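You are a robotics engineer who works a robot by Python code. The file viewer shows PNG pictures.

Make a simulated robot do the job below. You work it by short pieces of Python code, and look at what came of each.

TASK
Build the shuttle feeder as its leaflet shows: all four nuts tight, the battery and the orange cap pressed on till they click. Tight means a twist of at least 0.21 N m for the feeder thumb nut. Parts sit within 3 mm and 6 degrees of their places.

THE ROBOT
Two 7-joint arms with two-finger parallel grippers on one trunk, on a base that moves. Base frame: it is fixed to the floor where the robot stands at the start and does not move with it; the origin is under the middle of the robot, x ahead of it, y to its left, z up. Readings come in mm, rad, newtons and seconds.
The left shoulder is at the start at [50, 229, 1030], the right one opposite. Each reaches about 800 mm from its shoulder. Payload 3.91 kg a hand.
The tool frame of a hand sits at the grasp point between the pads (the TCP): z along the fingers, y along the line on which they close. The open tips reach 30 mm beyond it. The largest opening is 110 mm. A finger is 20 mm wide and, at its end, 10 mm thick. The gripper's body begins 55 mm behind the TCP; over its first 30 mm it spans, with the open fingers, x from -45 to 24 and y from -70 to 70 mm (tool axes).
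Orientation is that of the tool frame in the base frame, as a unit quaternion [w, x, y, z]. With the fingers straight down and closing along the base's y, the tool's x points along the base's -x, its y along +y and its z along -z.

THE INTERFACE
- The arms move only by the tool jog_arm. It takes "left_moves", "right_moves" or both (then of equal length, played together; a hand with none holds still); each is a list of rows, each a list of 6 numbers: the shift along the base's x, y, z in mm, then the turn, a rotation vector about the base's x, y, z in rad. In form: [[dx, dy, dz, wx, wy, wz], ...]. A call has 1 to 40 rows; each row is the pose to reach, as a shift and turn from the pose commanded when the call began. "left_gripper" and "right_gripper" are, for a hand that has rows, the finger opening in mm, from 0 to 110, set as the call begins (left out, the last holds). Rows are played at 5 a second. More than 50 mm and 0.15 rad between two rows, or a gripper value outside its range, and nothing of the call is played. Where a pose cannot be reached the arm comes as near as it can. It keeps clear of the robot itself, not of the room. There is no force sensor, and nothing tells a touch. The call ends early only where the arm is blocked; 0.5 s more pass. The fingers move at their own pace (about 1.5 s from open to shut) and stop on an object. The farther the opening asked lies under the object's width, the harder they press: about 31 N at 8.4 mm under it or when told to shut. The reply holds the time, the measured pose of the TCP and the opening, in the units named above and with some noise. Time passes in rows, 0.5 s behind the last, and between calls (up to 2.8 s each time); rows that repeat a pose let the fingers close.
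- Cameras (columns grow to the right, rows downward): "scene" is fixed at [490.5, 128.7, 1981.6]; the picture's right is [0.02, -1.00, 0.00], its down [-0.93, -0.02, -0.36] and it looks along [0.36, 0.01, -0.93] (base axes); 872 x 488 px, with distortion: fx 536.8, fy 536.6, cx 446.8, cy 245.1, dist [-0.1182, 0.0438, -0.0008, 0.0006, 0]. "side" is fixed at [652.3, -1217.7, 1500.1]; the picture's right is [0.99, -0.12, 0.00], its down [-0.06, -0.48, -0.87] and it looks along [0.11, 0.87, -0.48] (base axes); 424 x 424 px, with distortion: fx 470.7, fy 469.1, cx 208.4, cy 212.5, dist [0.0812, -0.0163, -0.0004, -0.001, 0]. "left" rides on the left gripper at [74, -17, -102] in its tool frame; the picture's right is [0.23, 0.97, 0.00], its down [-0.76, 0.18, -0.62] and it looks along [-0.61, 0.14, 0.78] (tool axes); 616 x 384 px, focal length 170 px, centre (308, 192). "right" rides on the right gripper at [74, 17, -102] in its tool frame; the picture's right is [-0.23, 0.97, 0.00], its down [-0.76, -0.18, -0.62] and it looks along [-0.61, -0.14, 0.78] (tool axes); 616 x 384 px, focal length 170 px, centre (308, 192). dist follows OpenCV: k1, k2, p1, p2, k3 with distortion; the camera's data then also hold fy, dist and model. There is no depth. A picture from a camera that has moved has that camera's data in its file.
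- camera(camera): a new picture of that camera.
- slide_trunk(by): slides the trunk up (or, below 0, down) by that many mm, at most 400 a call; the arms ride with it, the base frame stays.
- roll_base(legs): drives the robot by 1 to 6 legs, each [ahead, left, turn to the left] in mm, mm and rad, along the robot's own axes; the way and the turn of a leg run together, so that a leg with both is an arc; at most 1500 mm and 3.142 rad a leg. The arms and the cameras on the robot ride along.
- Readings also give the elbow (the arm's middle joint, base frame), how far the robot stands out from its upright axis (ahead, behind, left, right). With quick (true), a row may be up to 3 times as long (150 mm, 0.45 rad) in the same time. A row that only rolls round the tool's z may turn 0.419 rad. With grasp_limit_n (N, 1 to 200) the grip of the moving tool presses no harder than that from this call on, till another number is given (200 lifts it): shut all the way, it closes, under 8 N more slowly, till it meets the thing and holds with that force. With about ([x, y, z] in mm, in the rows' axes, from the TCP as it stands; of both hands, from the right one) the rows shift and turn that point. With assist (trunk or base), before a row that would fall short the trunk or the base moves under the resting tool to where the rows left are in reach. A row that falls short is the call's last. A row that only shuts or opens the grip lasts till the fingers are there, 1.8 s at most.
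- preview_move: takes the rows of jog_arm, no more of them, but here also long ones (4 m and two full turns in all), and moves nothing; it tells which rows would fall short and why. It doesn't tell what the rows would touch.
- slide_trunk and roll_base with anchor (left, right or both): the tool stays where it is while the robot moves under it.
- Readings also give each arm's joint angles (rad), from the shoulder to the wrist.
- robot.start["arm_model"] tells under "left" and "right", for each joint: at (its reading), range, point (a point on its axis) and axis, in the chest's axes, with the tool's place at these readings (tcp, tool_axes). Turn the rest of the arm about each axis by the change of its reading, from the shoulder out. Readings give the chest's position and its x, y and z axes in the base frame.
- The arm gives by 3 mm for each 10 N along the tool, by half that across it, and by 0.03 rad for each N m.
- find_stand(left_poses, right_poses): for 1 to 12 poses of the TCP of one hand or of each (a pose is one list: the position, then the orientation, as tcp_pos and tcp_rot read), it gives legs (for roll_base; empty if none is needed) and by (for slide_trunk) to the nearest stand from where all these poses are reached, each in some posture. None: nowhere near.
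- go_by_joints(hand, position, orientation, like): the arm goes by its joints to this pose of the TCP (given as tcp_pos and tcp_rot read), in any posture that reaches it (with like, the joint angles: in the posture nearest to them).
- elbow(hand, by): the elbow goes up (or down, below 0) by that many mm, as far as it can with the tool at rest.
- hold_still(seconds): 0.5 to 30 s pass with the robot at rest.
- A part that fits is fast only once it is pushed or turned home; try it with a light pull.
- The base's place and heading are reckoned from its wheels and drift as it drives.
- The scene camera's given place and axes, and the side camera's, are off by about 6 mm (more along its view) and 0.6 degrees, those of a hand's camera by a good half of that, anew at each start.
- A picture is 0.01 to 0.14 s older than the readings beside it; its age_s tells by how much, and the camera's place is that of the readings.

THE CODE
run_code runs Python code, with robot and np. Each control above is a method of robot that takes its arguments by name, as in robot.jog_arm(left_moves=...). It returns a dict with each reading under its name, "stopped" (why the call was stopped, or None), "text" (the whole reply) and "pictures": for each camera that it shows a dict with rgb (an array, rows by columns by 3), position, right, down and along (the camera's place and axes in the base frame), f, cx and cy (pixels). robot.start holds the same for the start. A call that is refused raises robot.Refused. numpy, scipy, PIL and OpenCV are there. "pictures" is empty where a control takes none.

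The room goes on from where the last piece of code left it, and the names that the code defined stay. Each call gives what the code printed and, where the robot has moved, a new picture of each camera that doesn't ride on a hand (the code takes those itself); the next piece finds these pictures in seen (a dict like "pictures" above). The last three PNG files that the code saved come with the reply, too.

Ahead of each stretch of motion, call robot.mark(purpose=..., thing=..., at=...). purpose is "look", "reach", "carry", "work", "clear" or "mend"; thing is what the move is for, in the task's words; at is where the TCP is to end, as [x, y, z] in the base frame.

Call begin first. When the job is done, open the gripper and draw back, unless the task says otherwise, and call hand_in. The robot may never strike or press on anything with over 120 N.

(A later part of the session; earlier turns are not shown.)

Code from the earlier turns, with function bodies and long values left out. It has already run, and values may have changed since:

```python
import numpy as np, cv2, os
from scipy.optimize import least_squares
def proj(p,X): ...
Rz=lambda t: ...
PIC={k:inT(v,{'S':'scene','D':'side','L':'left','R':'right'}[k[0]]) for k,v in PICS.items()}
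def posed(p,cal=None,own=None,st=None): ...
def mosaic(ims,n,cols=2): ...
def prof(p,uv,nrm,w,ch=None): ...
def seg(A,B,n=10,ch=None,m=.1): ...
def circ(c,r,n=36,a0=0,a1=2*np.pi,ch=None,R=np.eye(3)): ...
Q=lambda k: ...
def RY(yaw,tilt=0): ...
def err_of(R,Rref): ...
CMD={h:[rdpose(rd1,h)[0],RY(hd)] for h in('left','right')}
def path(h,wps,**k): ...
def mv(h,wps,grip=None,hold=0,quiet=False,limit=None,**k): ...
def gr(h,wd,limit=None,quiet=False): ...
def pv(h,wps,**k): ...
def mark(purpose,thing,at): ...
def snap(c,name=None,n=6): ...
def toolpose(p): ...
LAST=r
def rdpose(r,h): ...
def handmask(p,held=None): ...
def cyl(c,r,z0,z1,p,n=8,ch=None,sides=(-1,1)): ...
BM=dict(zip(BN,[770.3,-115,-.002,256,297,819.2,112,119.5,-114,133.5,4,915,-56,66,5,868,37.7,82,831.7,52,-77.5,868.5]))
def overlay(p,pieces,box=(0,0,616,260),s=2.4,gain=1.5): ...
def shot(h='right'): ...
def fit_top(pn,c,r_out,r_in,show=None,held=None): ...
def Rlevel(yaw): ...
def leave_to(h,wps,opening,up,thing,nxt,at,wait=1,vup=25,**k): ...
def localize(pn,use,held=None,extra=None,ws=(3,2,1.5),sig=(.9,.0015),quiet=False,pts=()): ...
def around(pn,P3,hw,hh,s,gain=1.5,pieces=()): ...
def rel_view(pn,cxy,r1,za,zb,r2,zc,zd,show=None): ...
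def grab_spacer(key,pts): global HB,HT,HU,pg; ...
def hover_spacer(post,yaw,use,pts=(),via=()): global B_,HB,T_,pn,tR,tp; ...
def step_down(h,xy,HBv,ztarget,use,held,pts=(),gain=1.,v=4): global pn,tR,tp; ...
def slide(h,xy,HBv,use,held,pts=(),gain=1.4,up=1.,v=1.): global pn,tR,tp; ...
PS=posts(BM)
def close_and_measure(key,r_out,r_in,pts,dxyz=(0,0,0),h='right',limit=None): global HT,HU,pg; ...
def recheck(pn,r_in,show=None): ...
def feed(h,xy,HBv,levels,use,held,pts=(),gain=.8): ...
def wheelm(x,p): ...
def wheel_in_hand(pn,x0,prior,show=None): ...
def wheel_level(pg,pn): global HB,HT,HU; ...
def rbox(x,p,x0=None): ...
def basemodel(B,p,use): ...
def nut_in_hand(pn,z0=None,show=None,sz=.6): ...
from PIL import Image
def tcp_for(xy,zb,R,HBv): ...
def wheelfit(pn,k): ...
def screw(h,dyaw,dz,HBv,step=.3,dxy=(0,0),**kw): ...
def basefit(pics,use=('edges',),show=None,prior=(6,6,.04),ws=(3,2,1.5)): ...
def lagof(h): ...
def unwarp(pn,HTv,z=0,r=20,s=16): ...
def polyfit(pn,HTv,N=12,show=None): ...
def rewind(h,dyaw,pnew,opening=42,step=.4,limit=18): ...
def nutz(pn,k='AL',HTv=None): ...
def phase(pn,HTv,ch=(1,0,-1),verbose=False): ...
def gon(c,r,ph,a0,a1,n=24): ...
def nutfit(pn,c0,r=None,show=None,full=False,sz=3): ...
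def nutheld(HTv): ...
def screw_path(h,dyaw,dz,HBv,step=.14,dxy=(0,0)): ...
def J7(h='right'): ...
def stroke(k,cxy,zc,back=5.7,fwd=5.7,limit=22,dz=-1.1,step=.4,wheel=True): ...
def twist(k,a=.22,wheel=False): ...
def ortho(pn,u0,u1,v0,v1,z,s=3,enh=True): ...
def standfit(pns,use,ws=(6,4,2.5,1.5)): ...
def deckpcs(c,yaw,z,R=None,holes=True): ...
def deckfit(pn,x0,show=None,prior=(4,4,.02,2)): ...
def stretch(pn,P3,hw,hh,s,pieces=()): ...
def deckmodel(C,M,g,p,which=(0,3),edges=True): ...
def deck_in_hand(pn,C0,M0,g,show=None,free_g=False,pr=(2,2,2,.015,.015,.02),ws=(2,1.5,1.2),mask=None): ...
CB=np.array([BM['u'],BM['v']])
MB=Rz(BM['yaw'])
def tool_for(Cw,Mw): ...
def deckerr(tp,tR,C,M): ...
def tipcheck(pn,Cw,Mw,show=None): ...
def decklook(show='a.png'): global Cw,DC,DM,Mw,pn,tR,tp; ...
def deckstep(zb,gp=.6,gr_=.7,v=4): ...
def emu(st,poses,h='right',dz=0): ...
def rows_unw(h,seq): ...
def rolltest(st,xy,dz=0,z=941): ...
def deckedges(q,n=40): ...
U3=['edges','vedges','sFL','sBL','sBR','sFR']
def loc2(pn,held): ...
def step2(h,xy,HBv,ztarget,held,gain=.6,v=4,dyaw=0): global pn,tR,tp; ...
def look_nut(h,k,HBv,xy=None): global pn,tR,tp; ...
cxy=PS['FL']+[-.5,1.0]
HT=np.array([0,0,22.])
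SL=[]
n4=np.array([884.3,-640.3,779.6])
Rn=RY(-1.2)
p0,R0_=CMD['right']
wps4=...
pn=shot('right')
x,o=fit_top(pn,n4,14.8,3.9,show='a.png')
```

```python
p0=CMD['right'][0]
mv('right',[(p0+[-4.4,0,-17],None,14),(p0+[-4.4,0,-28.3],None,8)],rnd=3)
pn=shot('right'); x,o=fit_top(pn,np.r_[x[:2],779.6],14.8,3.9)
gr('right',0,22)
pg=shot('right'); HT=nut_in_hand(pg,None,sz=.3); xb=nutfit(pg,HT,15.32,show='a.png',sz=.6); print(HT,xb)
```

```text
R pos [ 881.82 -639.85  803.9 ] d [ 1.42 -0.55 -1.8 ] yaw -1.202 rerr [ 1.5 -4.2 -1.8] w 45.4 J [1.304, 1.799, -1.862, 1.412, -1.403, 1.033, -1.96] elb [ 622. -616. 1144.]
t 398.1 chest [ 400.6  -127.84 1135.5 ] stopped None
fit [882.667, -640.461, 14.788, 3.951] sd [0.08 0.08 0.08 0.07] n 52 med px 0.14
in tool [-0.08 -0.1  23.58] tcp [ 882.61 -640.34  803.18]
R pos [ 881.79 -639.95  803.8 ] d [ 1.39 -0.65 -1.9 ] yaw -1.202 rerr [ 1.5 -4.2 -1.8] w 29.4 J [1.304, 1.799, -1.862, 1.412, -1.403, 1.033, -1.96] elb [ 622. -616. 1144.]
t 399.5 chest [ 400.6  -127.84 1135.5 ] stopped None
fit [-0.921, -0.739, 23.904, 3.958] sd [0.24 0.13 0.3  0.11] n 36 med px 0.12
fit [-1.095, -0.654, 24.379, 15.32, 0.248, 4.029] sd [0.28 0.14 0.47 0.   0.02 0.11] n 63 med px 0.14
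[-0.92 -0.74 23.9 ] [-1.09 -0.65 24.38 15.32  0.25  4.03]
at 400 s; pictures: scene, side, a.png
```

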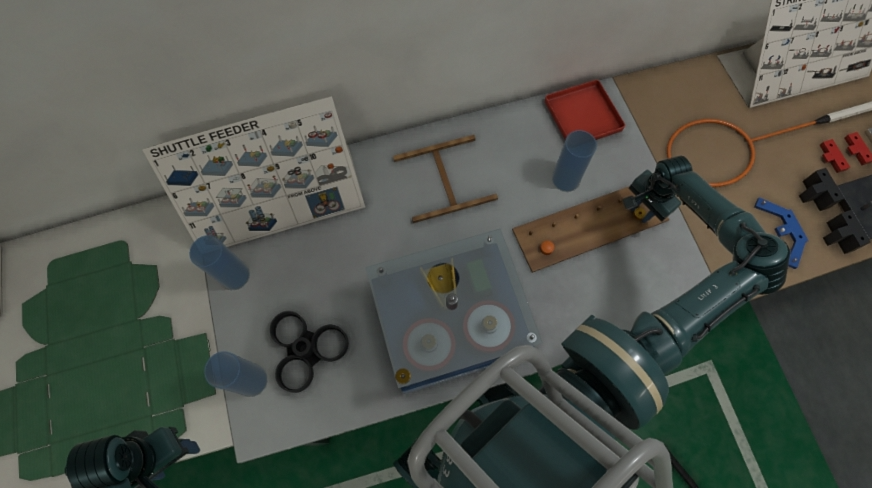

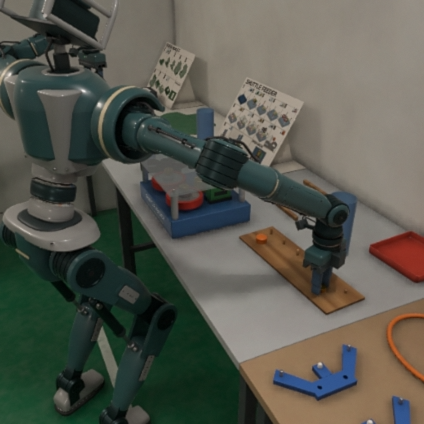

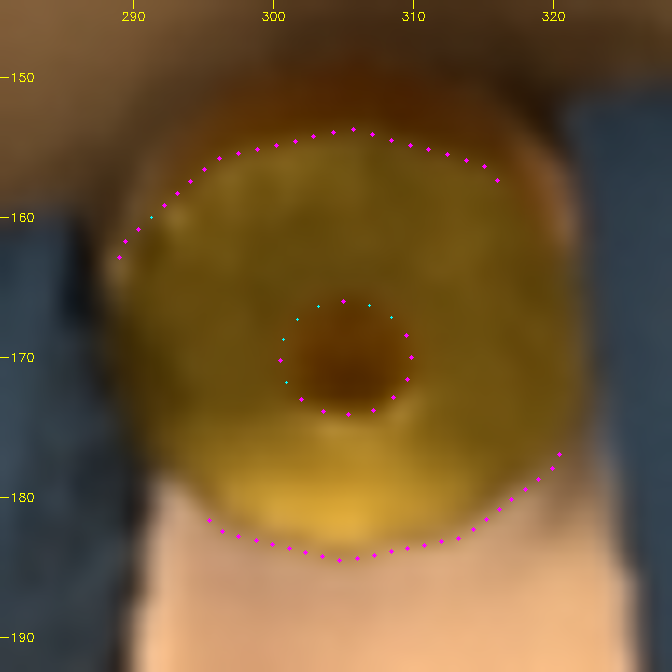

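```python
HT=np.array([-.95,-.6,24.]); HB=HT+[0,0,10.5]; held=nutheld(HT)
R1=RY(.85); p0=CMD['right'][0]; off=np.array([-.8,1.2])
mark('carry','thumb nut',tcp_for(PS['BR'],916,R1,HB))
wps=[(p0+[0,0,25],None,16),(p0+[-6,30,150],RY(-.75)),(np.r_[878,-400,1000],RY(.1)),(np.r_[PS['BR']+[0,-22],1005],RY(.75)),(tcp_for(PS['BR']+off,958,R1,HB),R1),(tcp_for(PS['BR']+off,940,R1,HB),R1,16)]
ps=path('right',wps,rnd=25,w=.145); print(len(ps),robot.preview_move(right_moves=rows_unw('right',ps))['text'])
mv('right',wps,rnd=25,w=.145)
pn=shot('right'); print(recheck(pn,4.0)); nutfit(pn,HT,15.2,sz=.5)
tp,tR=localize(pn,U3,held,ws=(4,2.5,1.5)); print(tp,tp+tR@HB,PS['BR'])
tp,tR=localize(pn,U3,held,extra=deckedges,ws=(3,2,1.5)); print(tp,tp+tR@HB,PS['BR'])
Image.fromarray(overlay(Q(pn),basemodel(BM,Q(pn),U3)+deckedges(None))).save('b.png')
Image.fromarray(stretch(pn,np.r_[PS['BR'],915],45,40,10,[circ(np.r_[PS['BR'],921],3,12),circ(np.r_[PS['BR'],907.5],4.6,12),circ(np.r_[PS['BR'],901.5],10,24)])).save('a.png')
```

```text
19 every row is in reach
R pos [ 883.22 -233.03  970.3 ] d [ 1.72  0.49 -4.2 ] yaw 0.848 rerr [ 0.5 -1.9 -2.4] w 29.4 J [1.426, 1.182, -1.309, 2.053, -1.562, 1.707, -2.7] elb [ 778. -514. 1119.]
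t 403.6 chest [ 400.85 -127.71 1133.3 ] stopped None
in-hand change [0.19 0.18] 4.015515731898834
[-0.76 -0.42 24.  ]
fit [-0.601, -0.358, 24.35, 15.2, -0.215, 4.005] sd [0.23 0.1  0.38 0.   0.02 0.11] n 62 med px 0.13
loc R160 own-mu [-0.73 -1.83 -0.1  -0.2   0.05  4.93] sd [0.61 0.36 0.56] n 31 med 0.14
[ 882.25 -235.19  970.67] [ 883.4  -234.8   936.17] [ 883.38 -234.4 ]
loc R160 own-mu [ -1.22   0.92   3.89 -11.36   0.84   3.65] sd [0.75 0.32 0.59] n 99 med 0.19
[ 881.73 -233.65  974.14] [ 882.85 -233.65  939.64] [ 883.38 -234.4 ]
at 404 s; pictures: scene, side, b.png, a.png
```

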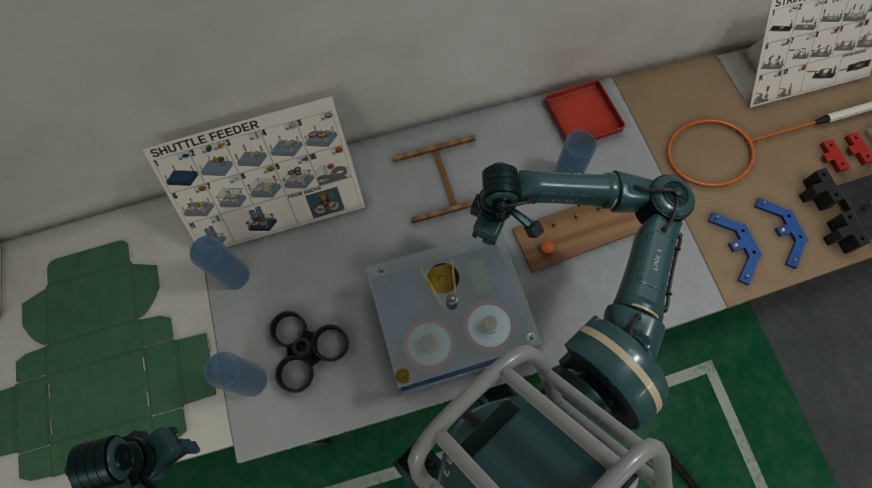

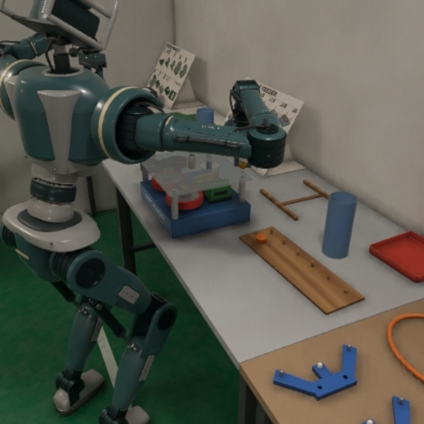

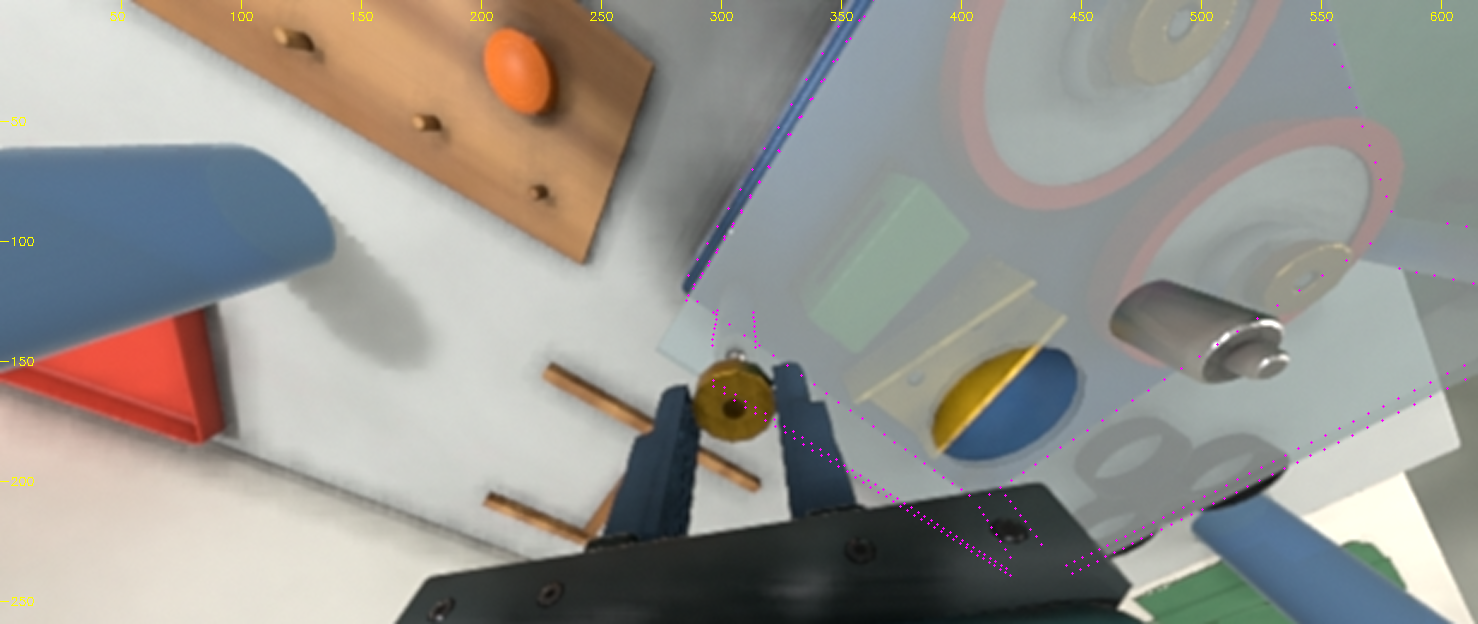

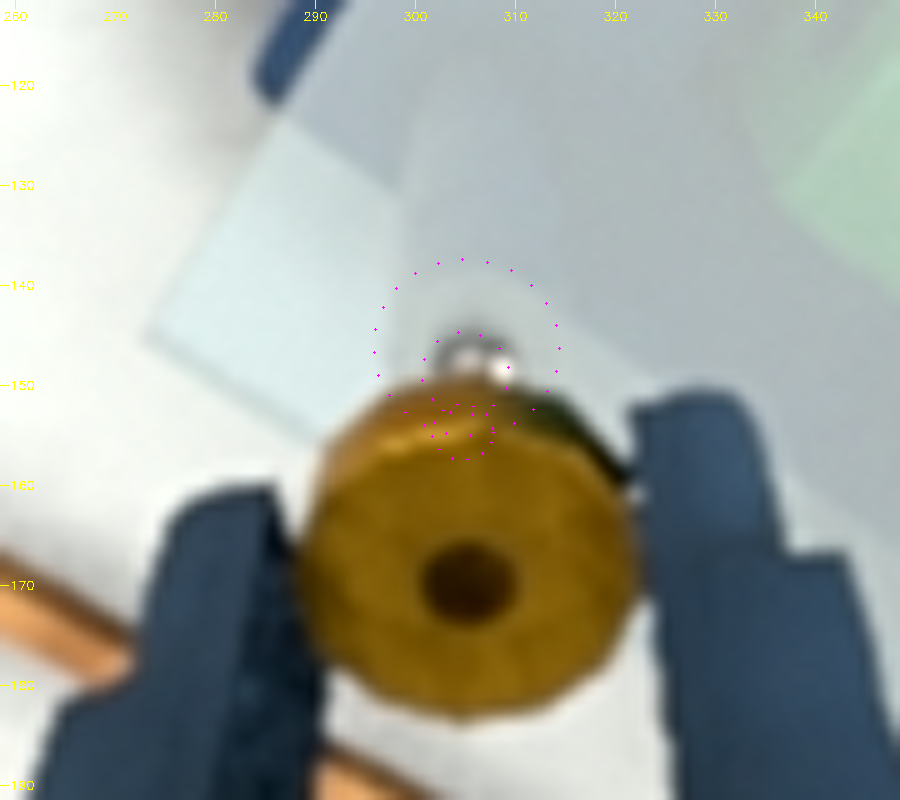

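```python
DCW=CB+[-.1,.15]
def deckfeat(q):
    o=[]; cam=q['position']; cs=[DCW+(MB@[x_,y_,0])[:2] for x_,y_ in [(129.75,149.8),(129.75,-149.8),(-129.75,-149.8),(-129.75,149.8)]]
    for i in range(4):
        a,b=cs[i],cs[(i+1)%4]; m=(a+b)/2-DCW; m/=np.linalg.norm(m); z=901.6 if (cam[:2]-a)@m>0 else 907.5
        o.append(seg(np.r_[a,z],np.r_[b,z],70))
    o+=cyl(DCW,11.75,912,940,q,14)
    for c in ([715.6,-47.8],[715.3,-180.3]): o.append(circ(np.r_[c,854.4],45.6,30))
    return o
def loc3(pn,held,use=('edges','sFL','sBL','sBR','sFR'),ws=(3,2,1.3),gmin=2.,quiet=False,feat=None,sig=(.9,.002)):
    p=PIC[pn]; p['mask']=handmask(p,held); sc=np.array([sig[0]]*3+[sig[1],sig[1],.005]); feat=feat or deckfeat
    p['own']=np.zeros(6); t0,R0_=toolpose(p); t1,R1_=rdpose(p['rd'],p['kind']); mu=np.r_[(t1-t0)/2,err_of(R1_,R0_)*.4]; own=mu.copy()
    for w in ws:
        q=posed(p,own=own); pcs=basemodel(BM,q,list(use))+feat(q); P3=np.vstack([m[0] for m in pcs]); T3=np.vstack([m[1] for m in pcs])
        uv=proj(q,P3); tg=proj(q,P3+.01*T3)-uv; tg/=np.linalg.norm(tg,axis=1)[:,None]+1e-12; nr=np.c_[tg[:,1],-tg[:,0]]
        ok=(uv[:,0]>4)&(uv[:,0]<611)&(uv[:,1]>4)&(uv[:,1]<379)&((P3-q['position'])@q['along']>20); P3,uv,nr=P3[ok],uv[ok],nr[ok]
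        off,gm=prof(q,uv,nr,w,None); wt=np.clip((gm-gmin)/gmin,0,1)*p['mask'][uv[:,1].round().astype(int),uv[:,0].round().astype(int)]; tu=uv+nr*off[:,None]
        s=least_squares(lambda o:np.r_[((proj(posed(p,own=o),P3)-tu)*nr).sum(1)*wt/.4,(o-mu)/sc],own,x_scale=sc,loss='cauchy',f_scale=1.2); own=s.x
    p['own']=own; sd=np.sqrt(np.diag(np.linalg.inv(s.jac.T@s.jac))); m=np.array([1,1,1,1e3,1e3,1e3])
    if not quiet: print('loc',pn,'own-mu',(own-mu)*m,'sd',sd[:3],'n',int((wt>.5).sum()),'med',round(float(np.median(np.abs(s.fun[:-6][wt>.5])))*.4,2))
    return toolpose(p)
HT=np.array([-.65,-.4,24.1]); HB=HT+[0,0,10.5]
tp,tR=loc3(pn,held); print(tp,tp+tR@HB,PS['BR'])
q=Q(pn); Image.fromarray(overlay(q,basemodel(BM,q,['edges','sFL','sBL','sBR','sFR'])+deckfeat(q),box=(250,0,616,220),s=4.2)).save('b.png')
Image.fromarray(stretch(pn,np.r_[PS['BR'],915],45,40,10,[circ(np.r_[PS['BR'],921],3,12),circ(np.r_[PS['BR'],907.5],4.6,12),circ(np.r_[PS['BR'],901.5],10,24)]+deckfeat(q))).save('a.png')
```

```text
loc R160 own-mu [ 0.38 -0.33  1.66 -4.38  3.68  6.2 ] sd [0.21 0.26 0.59] n 198 med 0.13
[ 882.94 -234.04  972.03] [ 883.61 -233.89  937.43] [ 883.38 -234.4 ]
at 404 s; pictures: b.png, a.png
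```

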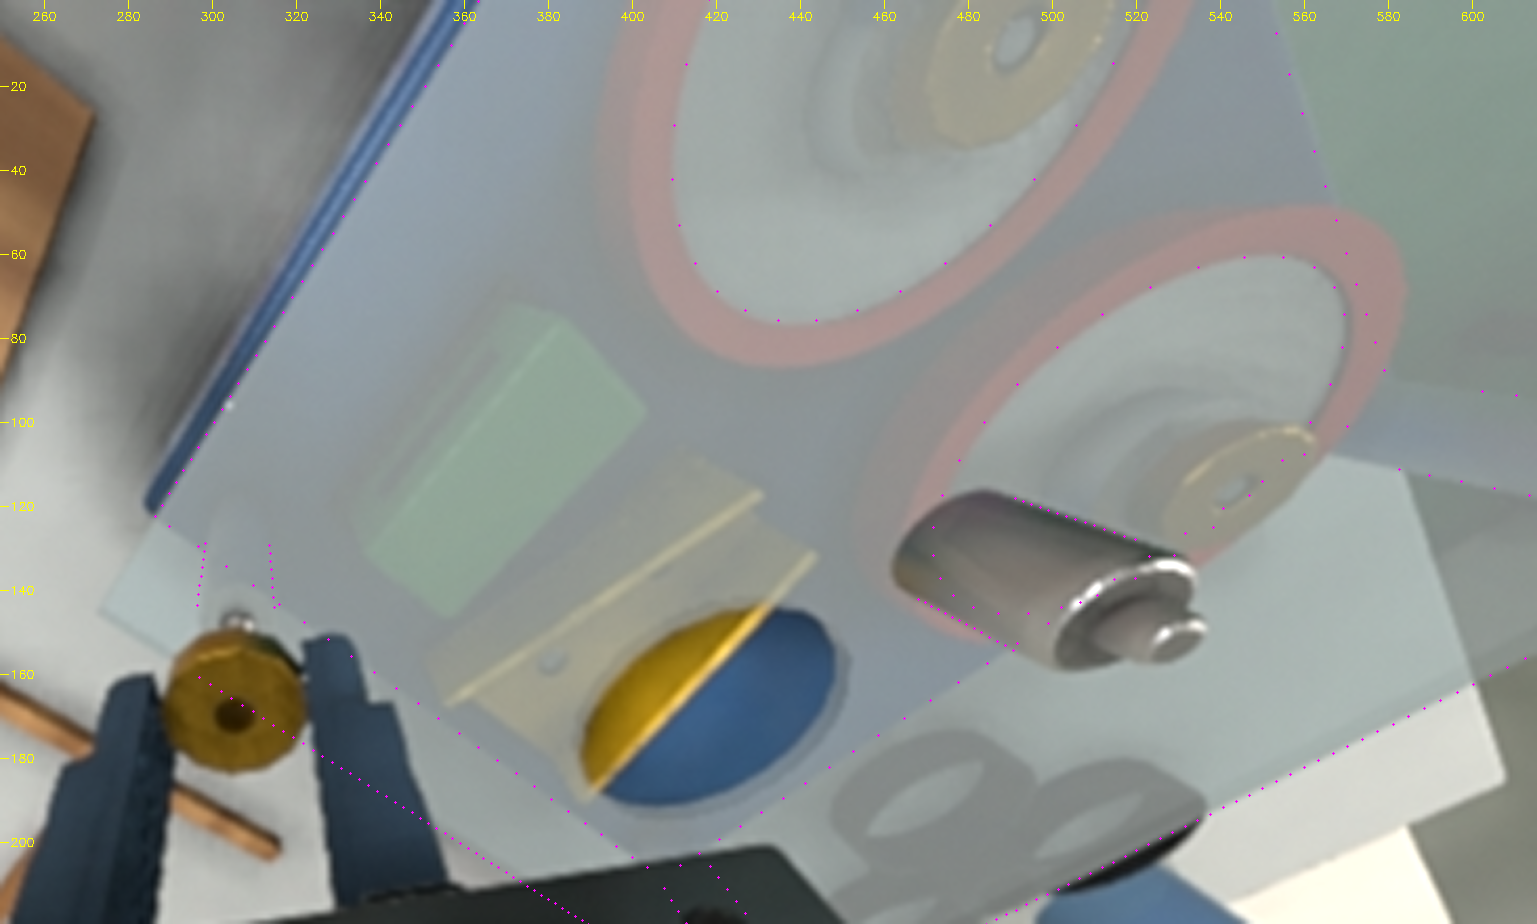

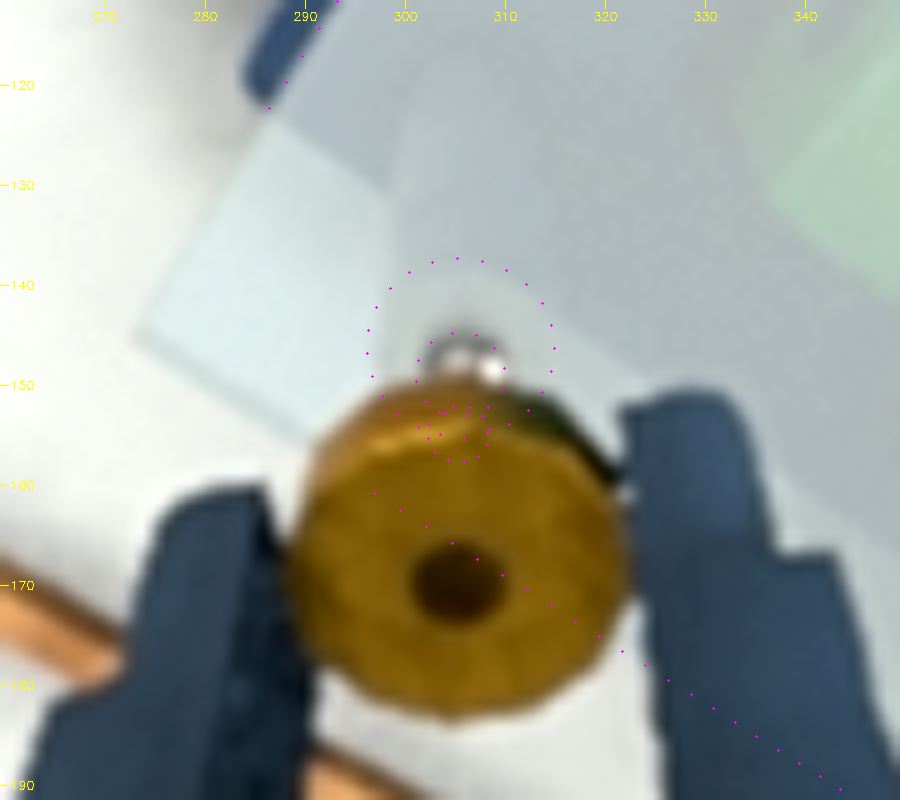

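```python
def loc2(pn,held): return loc3(pn,held,ws=(2.5,1.6,1.3))
xy=np.array([883.1,-234.1])
bot=step2('right',xy,HB,924.5,held,v=5,dyaw=.12)
bot=step2('right',xy,HB,918,held,v=3)
if bot[2]<919.7: bot=step2('right',xy,HB,913.3,held,v=3)
mosaic([unwarp(k,HT,s=14) for k in ['R160',pn]],'a.png',2); print(phase(pn,HT))
```

```text
R pos [ 883.77 -234.89  957.8 ] d [ 2.55 -1.16 -3.77] yaw 0.970 rerr [ 2.5 -1.2 -0.3] w 29.4 J [1.398, 1.187, -1.318, 2.056, -1.587, 1.679, -2.827] elb [ 778. -519. 1115.]
t 404.9 chest [ 400.85 -127.71 1133.4 ] stopped None
loc R161 own-mu [ 1.02 -0.05  0.74 -1.4   2.22  8.05] sd [0.21 0.2  0.63] n 183 med 0.12
bottom [ 883.98 -234.26  924.3 ] [ 0.88 -0.16] tcp-cmd [ 2.05 -0.89 -2.66]
R pos [ 882.24 -233.76  953.1 ] d [ 1.54 -0.13 -2.16] yaw 0.968 rerr [ 3.2 -9.5 -1.5] w 29.4 J [1.386, 1.189, -1.325, 2.063, -1.604, 1.662, -2.822] elb [ 775. -516. 1114.]
t 406.0 chest [ 401.1  -127.58 1133.3 ] stopped None
loc R162 own-mu [ 1.    0.32  0.49 -2.13  5.86  6.61] sd [0.2  0.18 0.61] n 172 med 0.1
bottom [ 883.89 -233.27  918.52] [0.79 0.83] tcp-cmd [ 2.35 -0.04 -2.15]
R pos [ 882.57 -235.34  949.4 ] d [ 2.35 -1.21 -0.64] yaw 0.967 rerr [  6.4 -12.6  -3.1] w 29.4 J [1.379, 1.192, -1.325, 2.066, -1.613, 1.653, -2.824] elb [ 772. -518. 1114.]
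t 406.9 chest [ 401.13 -127.49 1133.5 ] stopped None
loc R163 own-mu [ 1.24 -0.06  0.77 -1.87  5.92  5.72] sd [0.18 0.17 0.58] n 170 med 0.12
bottom [ 884.38 -233.43  915.34] [1.28 0.67] tcp-cmd [ 3.19  0.17 -0.11]
[(0.11, -12.8, 0.04), (0.06, -12.1, 0.06)]
at 407 s; pictures: scene, side, a.png
```

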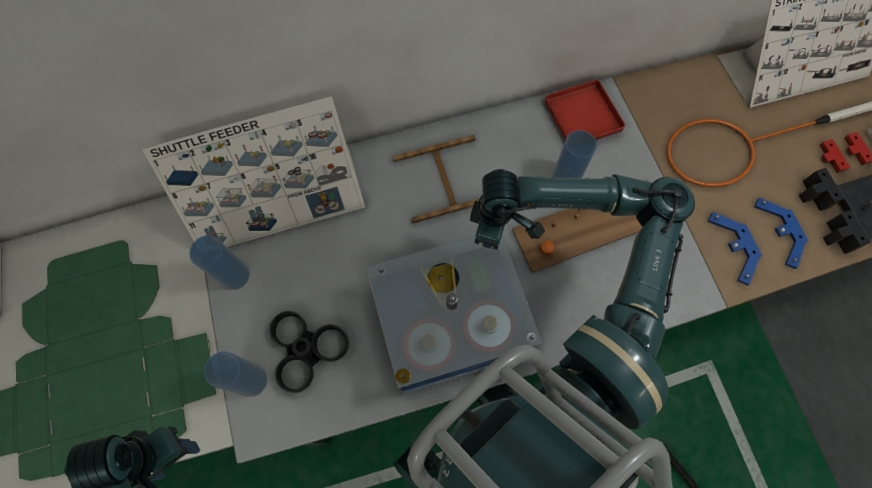

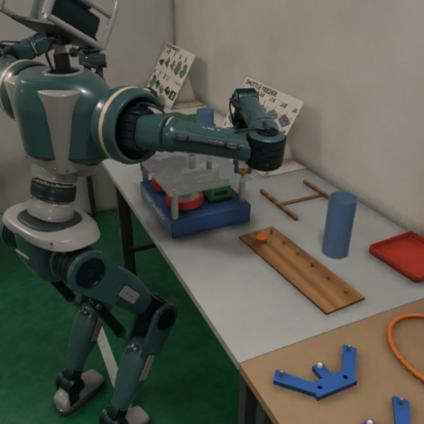

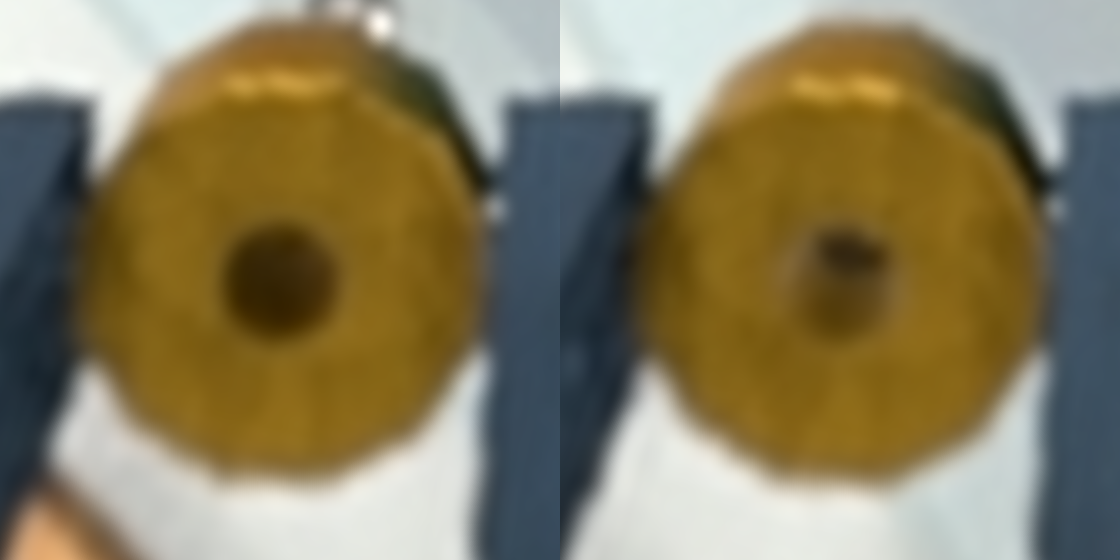

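```python
def look_nut(h,k,HBv,xy=None):
    global pn,tp,tR
    pn=shot(h); tp,tR=loc3(pn,held,quiet=True); top=tp+tR@HT
    rp,rR=rdpose(LAST,h)
    print('  tcp',tp,'top',top[:2]-PS[k],round(top[2],1),'yaw lag %.1f'%(err_of(rR,CMD[h][1])[2]*1e3))
cxy=np.array([881.6,-233.5]); p0,R0_=CMD['right']; cb=p0+R0_@HB; print(cb,cxy)
mark('work','thumb nut',np.r_[cxy,944])
screw('right',-5.7,-1.6,HB,step=.4,dxy=cxy-cb[:2]); look_nut('right','BR',HB); SL=[pn]; print(phase(pn,HT))
HT=np.array([0,0,22.]); HB=HT+[0,0,10.5]; held=nutheld(HT)
stroke('BR',cxy,950.,wheel=False)
snap('scene','sB'); basefit([Q('sB')],('edges','sFL','sBL','sBR','sFR'))
mosaic([unwarp(k,HT,s=14) for k in SL],'a.png',3)
```

```text
[ 880.92 -233.82  915.44] [ 881.6 -233.5]
R pos [ 883.16 -233.85  948.9 ] d [1.97 0.29 0.46] yaw 1.552 rerr [ 5.6 -0.9 -1.5] w 29.4 J [1.314, 1.183, -1.271, 2.056, -1.628, 1.665, 2.868] elb [ 776. -517. 1109.]
t 410.5 chest [ 401.88 -126.47 1138.2 ] stopped None
  tcp [ 883.36 -234.02  948.47] top [0.45 1.02] 924.4 yaw lag -1.5
[(0.11, -13.7, 0.05), (0.08, -12.9, 0.05)]
R pos [ 881.84 -234.05  946.7 ] d [ 0.24 -0.55 -3.3 ] yaw 0.974 rerr [6.3 0.  4.1] w 42.2 J [1.375, 1.189, -1.325, 2.059, -1.602, 1.655, -2.831] elb [ 776. -517. 1109.]
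t 414.4 chest [ 401.6  -127.32 1130.9 ] stopped None
R pos [ 882.09 -234.56  946.1 ] d [ 0.49 -1.06 -3.9 ] yaw 0.971 rerr [ 5.1 -2.5  1.3] w 28.4 J [1.375, 1.19, -1.325, 2.058, -1.604, 1.655, -2.831] elb [ 776. -518. 1110.]
t 415.4 chest [ 401.8  -127.39 1130.9 ] stopped None
  tcp [ 883.23 -234.67  945.83] top [-0.2  -0.13] 923.8 yaw lag 1.3
[(0.06, 12.6, 0.09), (0.05, 11.5, 0.04)]
R pos [ 883.1  -234.04  945.7 ] d [ 1.5  -0.54 -3.2 ] yaw 1.552 rerr [ 2.3 -3.3 -1.5] w 27.8 J [1.351, 1.185, -1.304, 2.059, -1.618, 1.663, 2.873] elb [ 778. -517. 1109.]
t 419.0 chest [ 400.79 -128.22 1132.7 ] stopped None
  tcp [ 883.17 -234.4   945.72] top [-0.11  0.06] 923.7 yaw lag -1.5
[(0.13, -10.6, 0.07), (0.09, 14.2, 0.06)]
fit [770.901, -108.474, -0.003] sd [0.29 0.14 0.  ] n 72 med px 0.17
at 419 s; pictures: scene, side, a.png
```

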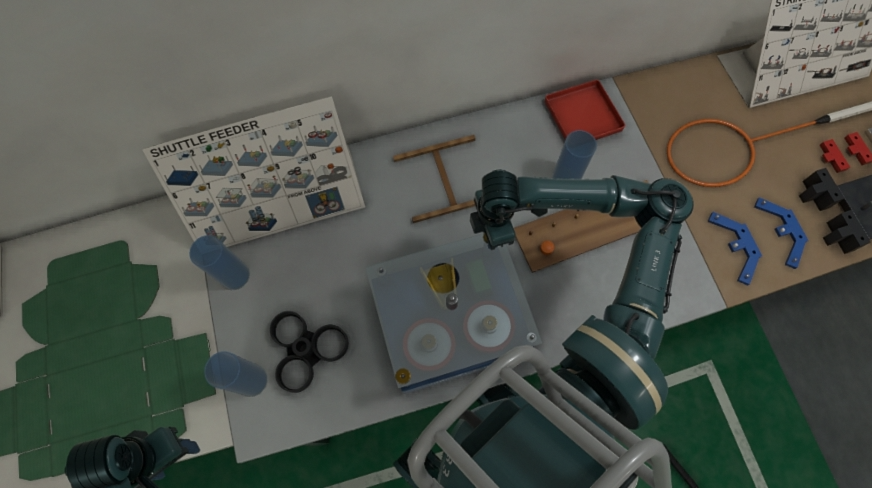

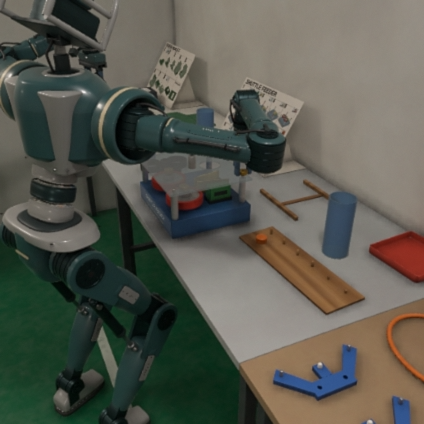

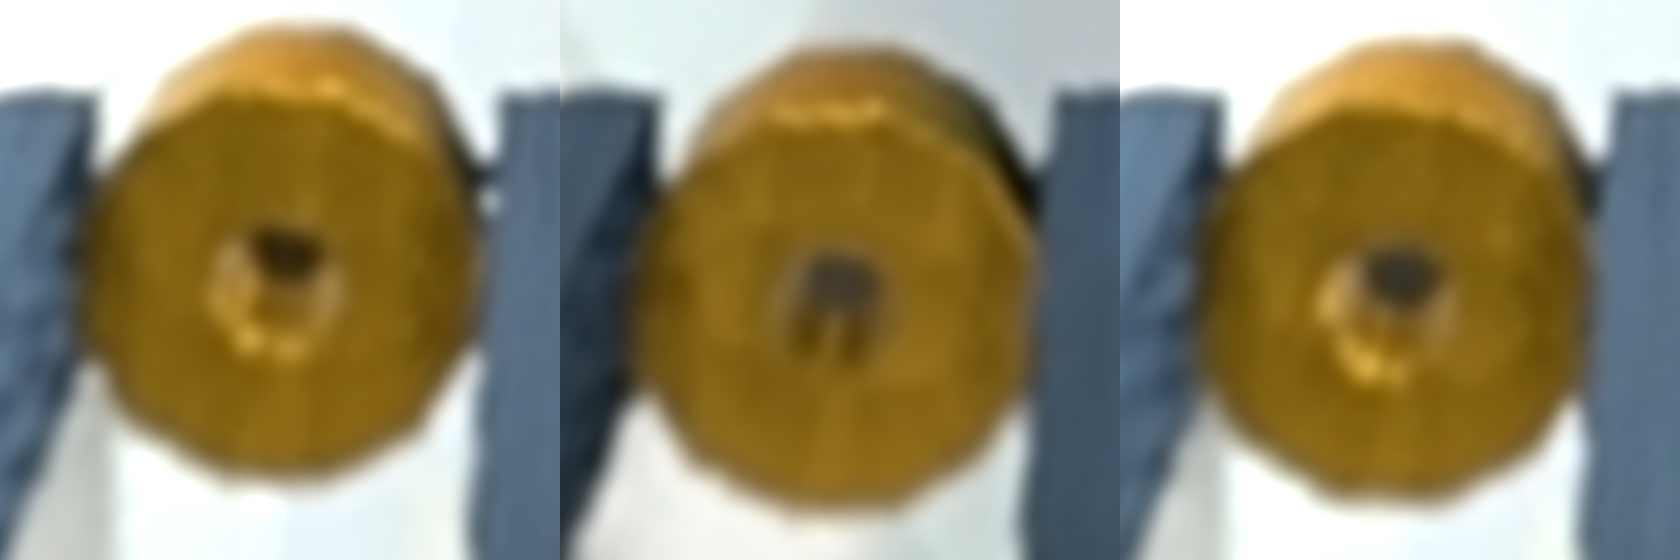

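```python
SL=[]
stroke('BR',cxy,949.1,wheel=False); stroke('BR',cxy,948.2,wheel=False)
mosaic([unwarp(k,HT,s=11) for k in SL],'a.png',4)
```

```text
R pos [ 881.49 -234.78  945.8 ] d [-0.11 -1.28 -3.3 ] yaw 0.971 rerr [3.8 1.3 1.3] w 42.2 J [1.335, 1.189, -1.306, 2.059, -1.623, 1.649, -2.834] elb [ 773. -519. 1111.]
t 423.1 chest [ 400.85 -127.71 1137.2 ] stopped None
R pos [ 882.48 -235.63  943.8 ] d [ 0.88 -2.13 -5.3 ] yaw 0.970 rerr [ 1.9  0.6 -0.3] w 27.8 J [1.337, 1.19, -1.306, 2.059, -1.625, 1.649, -2.833] elb [ 773. -519. 1111.]
t 424.1 chest [ 401.14 -127.8  1137.2 ] stopped None
  tcp [ 882.84 -235.23  944.95] top [-0.6  -0.75] 922.9 yaw lag -0.3
[(0.07, 13.9, 0.09), (0.05, 11.5, 0.04)]
R pos [ 882.54 -235.12  944.  ] d [ 0.94 -1.62 -4.  ] yaw 1.549 rerr [-5.6  0.9 -4.3] w 27.3 J [1.333, 1.183, -1.283, 2.056, -1.62, 1.674, 2.875] elb [ 778. -513. 1107.]
t 427.7 chest [ 401.89 -127.42 1130.9 ] stopped None
  tcp [ 883.26 -235.38  944.31] top [-0.07 -1.1 ] 922.3 yaw lag -4.3
[(0.07, 11.2, 0.09), (0.03, 11.0, 0.05)]
R pos [ 880.52 -235.2   945.4 ] d [-1.08 -1.7  -2.8 ] yaw 0.972 rerr [3.8 1.3 2.5] w 42.1 J [1.356, 1.192, -1.326, 2.063, -1.618, 1.646, -2.831] elb [ 775. -519. 1114.]
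t 431.7 chest [ 401.55 -128.15 1135.8 ] stopped None
R pos [ 881.73 -236.01  944.9 ] d [ 0.13 -2.51 -3.3 ] yaw 0.972 rerr [3.8 1.3 2.5] w 28.6 J [1.358, 1.192, -1.326, 2.061, -1.618, 1.646, -2.834] elb [ 775. -519. 1114.]
t 432.9 chest [ 401.87 -128.14 1135.8 ] stopped None
  tcp [ 882.57 -235.6   944.64] top [-0.88 -1.14] 922.6 yaw lag 2.5
[(0.1, 5.9, 0.08), (0.03, 10.9, 0.05)]
R pos [ 884.05 -233.72  944.3 ] d [ 2.45 -0.22 -2.8 ] yaw 1.553 rerr [ 2.8 -0.5  0.1] w 27.0 J [1.292, 1.178, -1.253, 2.056, -1.637, 1.67, 2.871] elb [ 778. -516. 1106.]
t 436.5 chest [ 401.96 -127.86 1136.  ] stopped None
  tcp [ 883.25 -233.73  944.31] top [-0.06  0.62] 922.3 yaw lag 0.1
[(0.18, -6.6, 0.06), (0.15, -7.6, 0.07)]
at 436 s; pictures: scene, side, a.png
```

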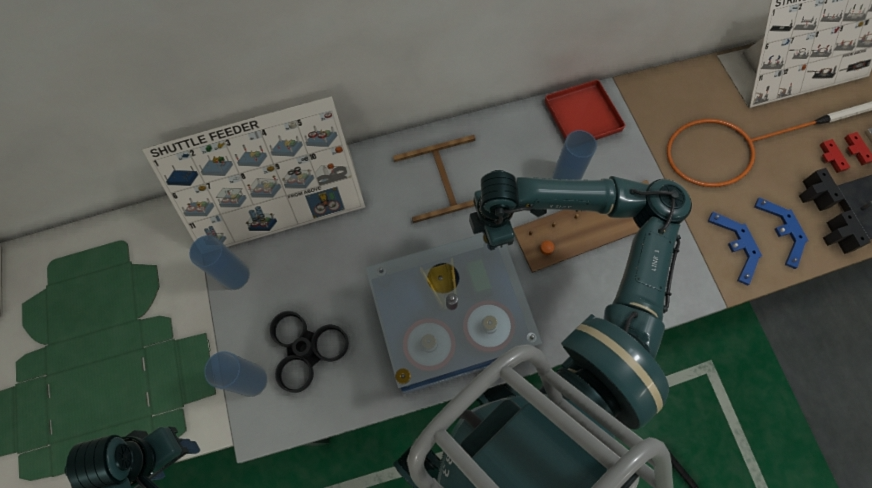

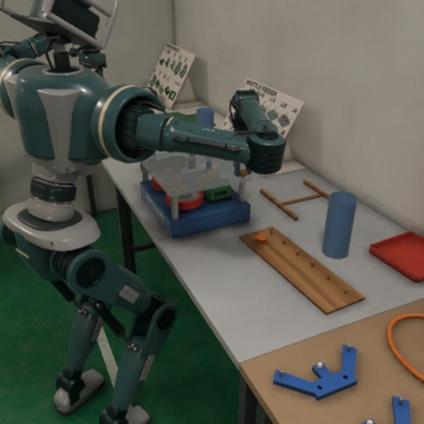

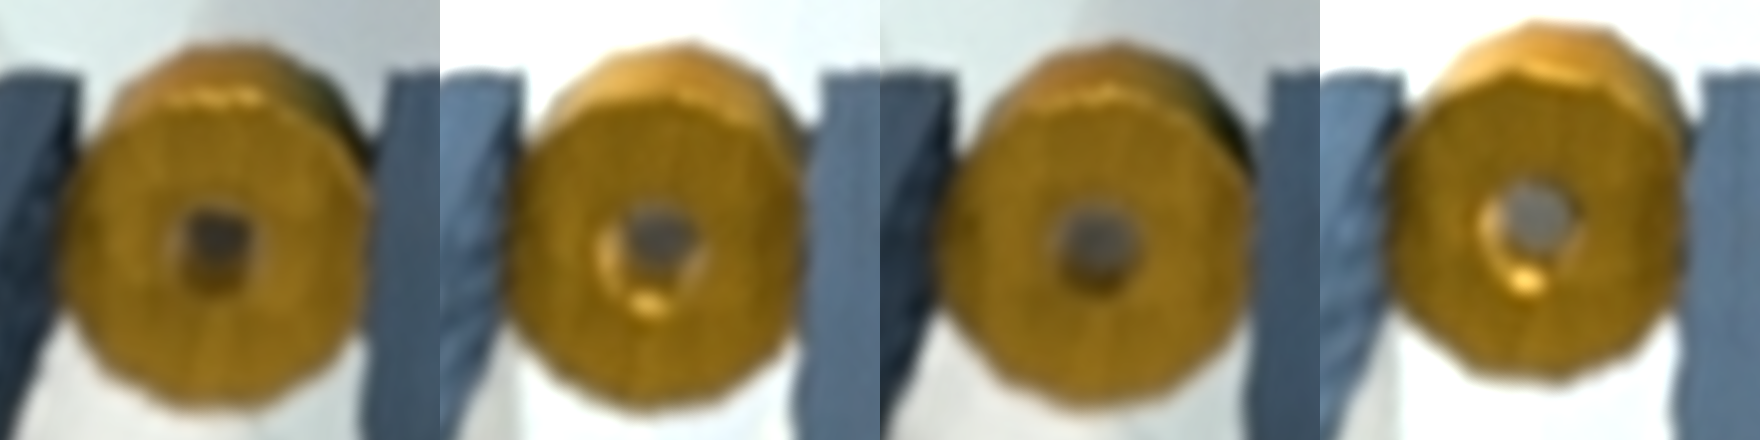

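```python
SL=[]
stroke('BR',cxy,947.3,back=5.74,fwd=5.5,limit=200,dz=-.9,step=.36,wheel=False)
twist('BR',.22)
mosaic([unwarp(k,HT,s=14) for k in SL],'a.png',3)
```

```text
R pos [ 881.37 -235.48  942.7 ] d [-0.23 -1.98 -4.6 ] yaw 1.011 rerr [3.8 1.4 1.3] w 42.0 J [1.374, 1.194, -1.346, 2.061, -1.614, 1.639, -2.873] elb [ 774. -519. 1114.]
t 440.7 chest [ 401.82 -126.66 1136.2 ] stopped None
R pos [ 881.63 -235.67  942.7 ] d [ 0.03 -2.17 -4.6 ] yaw 1.010 rerr [ 1.9  0.7 -0.3] w 28.7 J [1.374, 1.194, -1.346, 2.061, -1.616, 1.639, -2.871] elb [ 774. -519. 1114.]
t 441.9 chest [ 401.88 -126.78 1136.2 ] stopped None
  tcp [ 882.59 -235.94  942.89] top [-0.82 -1.49] 920.9 yaw lag -0.3
[(0.04, 0.3, 0.1), (0.06, 13.2, 0.06)]
R pos [ 882.3  -232.94  942.2 ] d [ 0.7   0.56 -4.2 ] yaw 1.802 rerr [-0.3 -5.7  8.9] w 29.1 J [1.311, 1.18, -1.279, 2.059, -1.641, 1.656, 2.627] elb [ 778. -517. 1107.]
t 445.7 chest [ 402.09 -128.11 1136.5 ] stopped None
  tcp [ 882.39 -232.96  942.43] top [-0.82  1.4 ] 920.4 yaw lag 8.9
[(0.14, -11.1, 0.07), (0.06, -14.0, 0.11)]
R pos [ 882.62 -233.57  942.1 ] d [ 1.02 -0.07 -4.3 ] yaw 1.573 rerr [-0.4 -2.8  0.1] w 28.6 J [1.302, 1.18, -1.271, 2.059, -1.641, 1.662, 2.852] elb [ 780. -516. 1104.]
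t 446.4 chest [ 402.37 -128.2  1136.5 ] stopped None
  tcp [ 883.27 -233.67  942.4 ] top [0.01 0.71] 920.4 yaw lag 0.1
[(0.16, 4.4, 0.08), (0.09, 1.7, 0.08)]
at 446 s; pictures: scene, side, a.png
```

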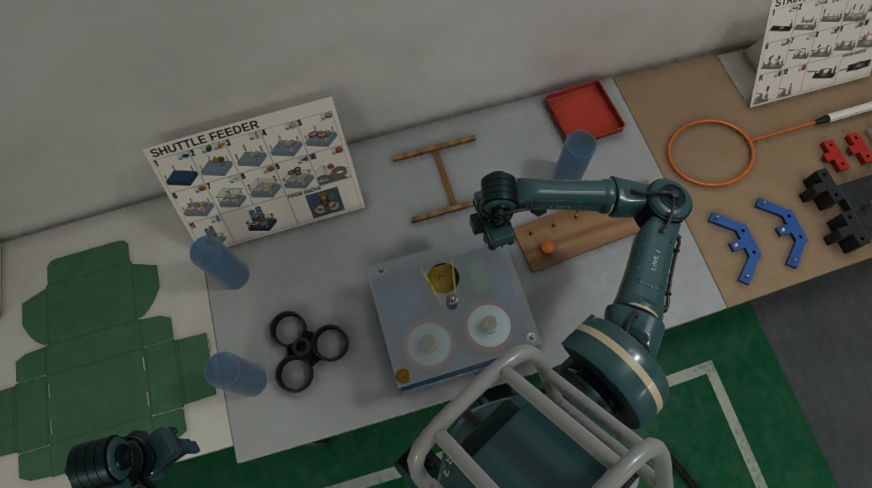

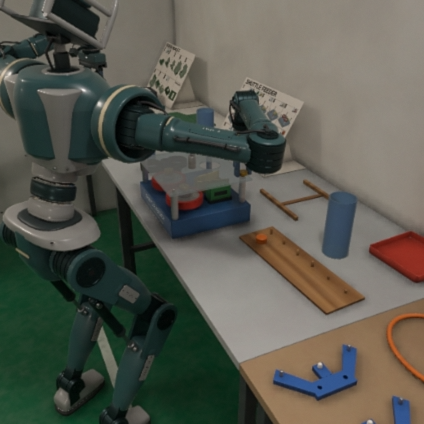

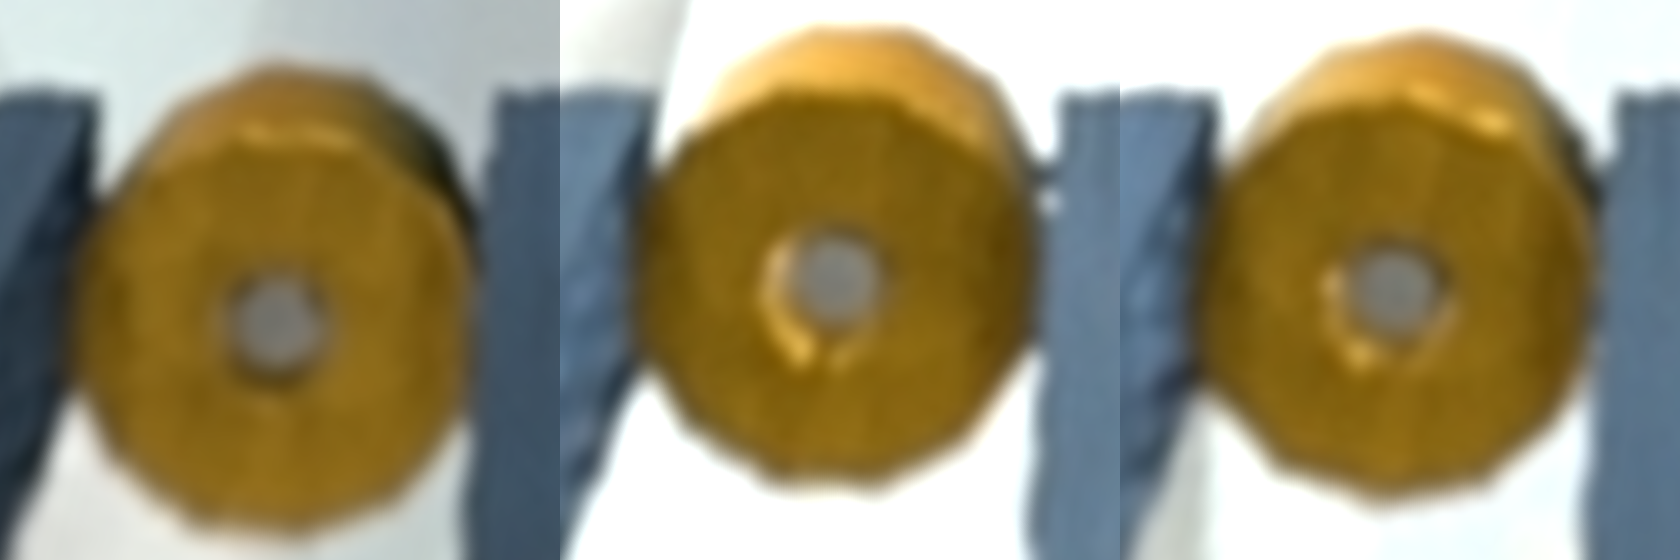

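```python
snap('scene','sE',30); snap('side','dE',16)
print([k for k in PIC if k.startswith('L')][-5:],[k for k in PIC if k.startswith('R13')])
def carmodel(x,p,R=None):
    # x: u,v,z0,yaw,D,ri,ro,hr,rh,rb,hh
    c=np.array(x[:3]); M=Rz(x[3]) if R is None else R; o=[]
    for i in range(3):
        cc=c+M@(Rz(2*np.pi*i/3)@[x[4],0,0]); d=M.T@(p['position']-cc); a0=np.arctan2(d[1],d[0]); ar=2*np.pi*i/3
        o.append(circ(cc+M@[0,0,x[7]],x[5],10,a0-1.1,a0+1.1,R=M))          # inner near top
        o.append(circ(cc,x[5],10,a0+np.pi-1.1,a0+np.pi+1.1,R=M))            # inner far bottom
        o.append(circ(cc+M@[0,0,x[7]],x[6],12,a0+np.pi-1.3,a0+np.pi+1.3,R=M)) # outer far top
        o.append(circ(cc,x[6],12,a0-1.3,a0+1.3,R=M))                         # outer near bottom
    return o
x0=[804,224,757,-1.72,60,37,41,20,19,12.5,36]
Image.fromarray(ortho('sE',690,920,100,340,775,4.2,True)).save('a.png')
pcs=lambda k:carmodel(x0,Q(k))+[circ([804,224,795],19,16),circ([804,224,795],12.5,16)]
mosaic([around('R131',np.r_[804,224,770],75,55,5.5,2.5,pcs('R131')),around('L132',np.r_[804,224,770],75,55,5.5,2.5,pcs('L132'))],'b.png',2)
```

```text
['L10', 'L20', 'L33', 'L40', 'L132'] ['R13', 'R130', 'R131', 'R133', 'R134', 'R135', 'R136', 'R137', 'R138', 'R139']
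at 446 s; pictures: a.png, b.png
```

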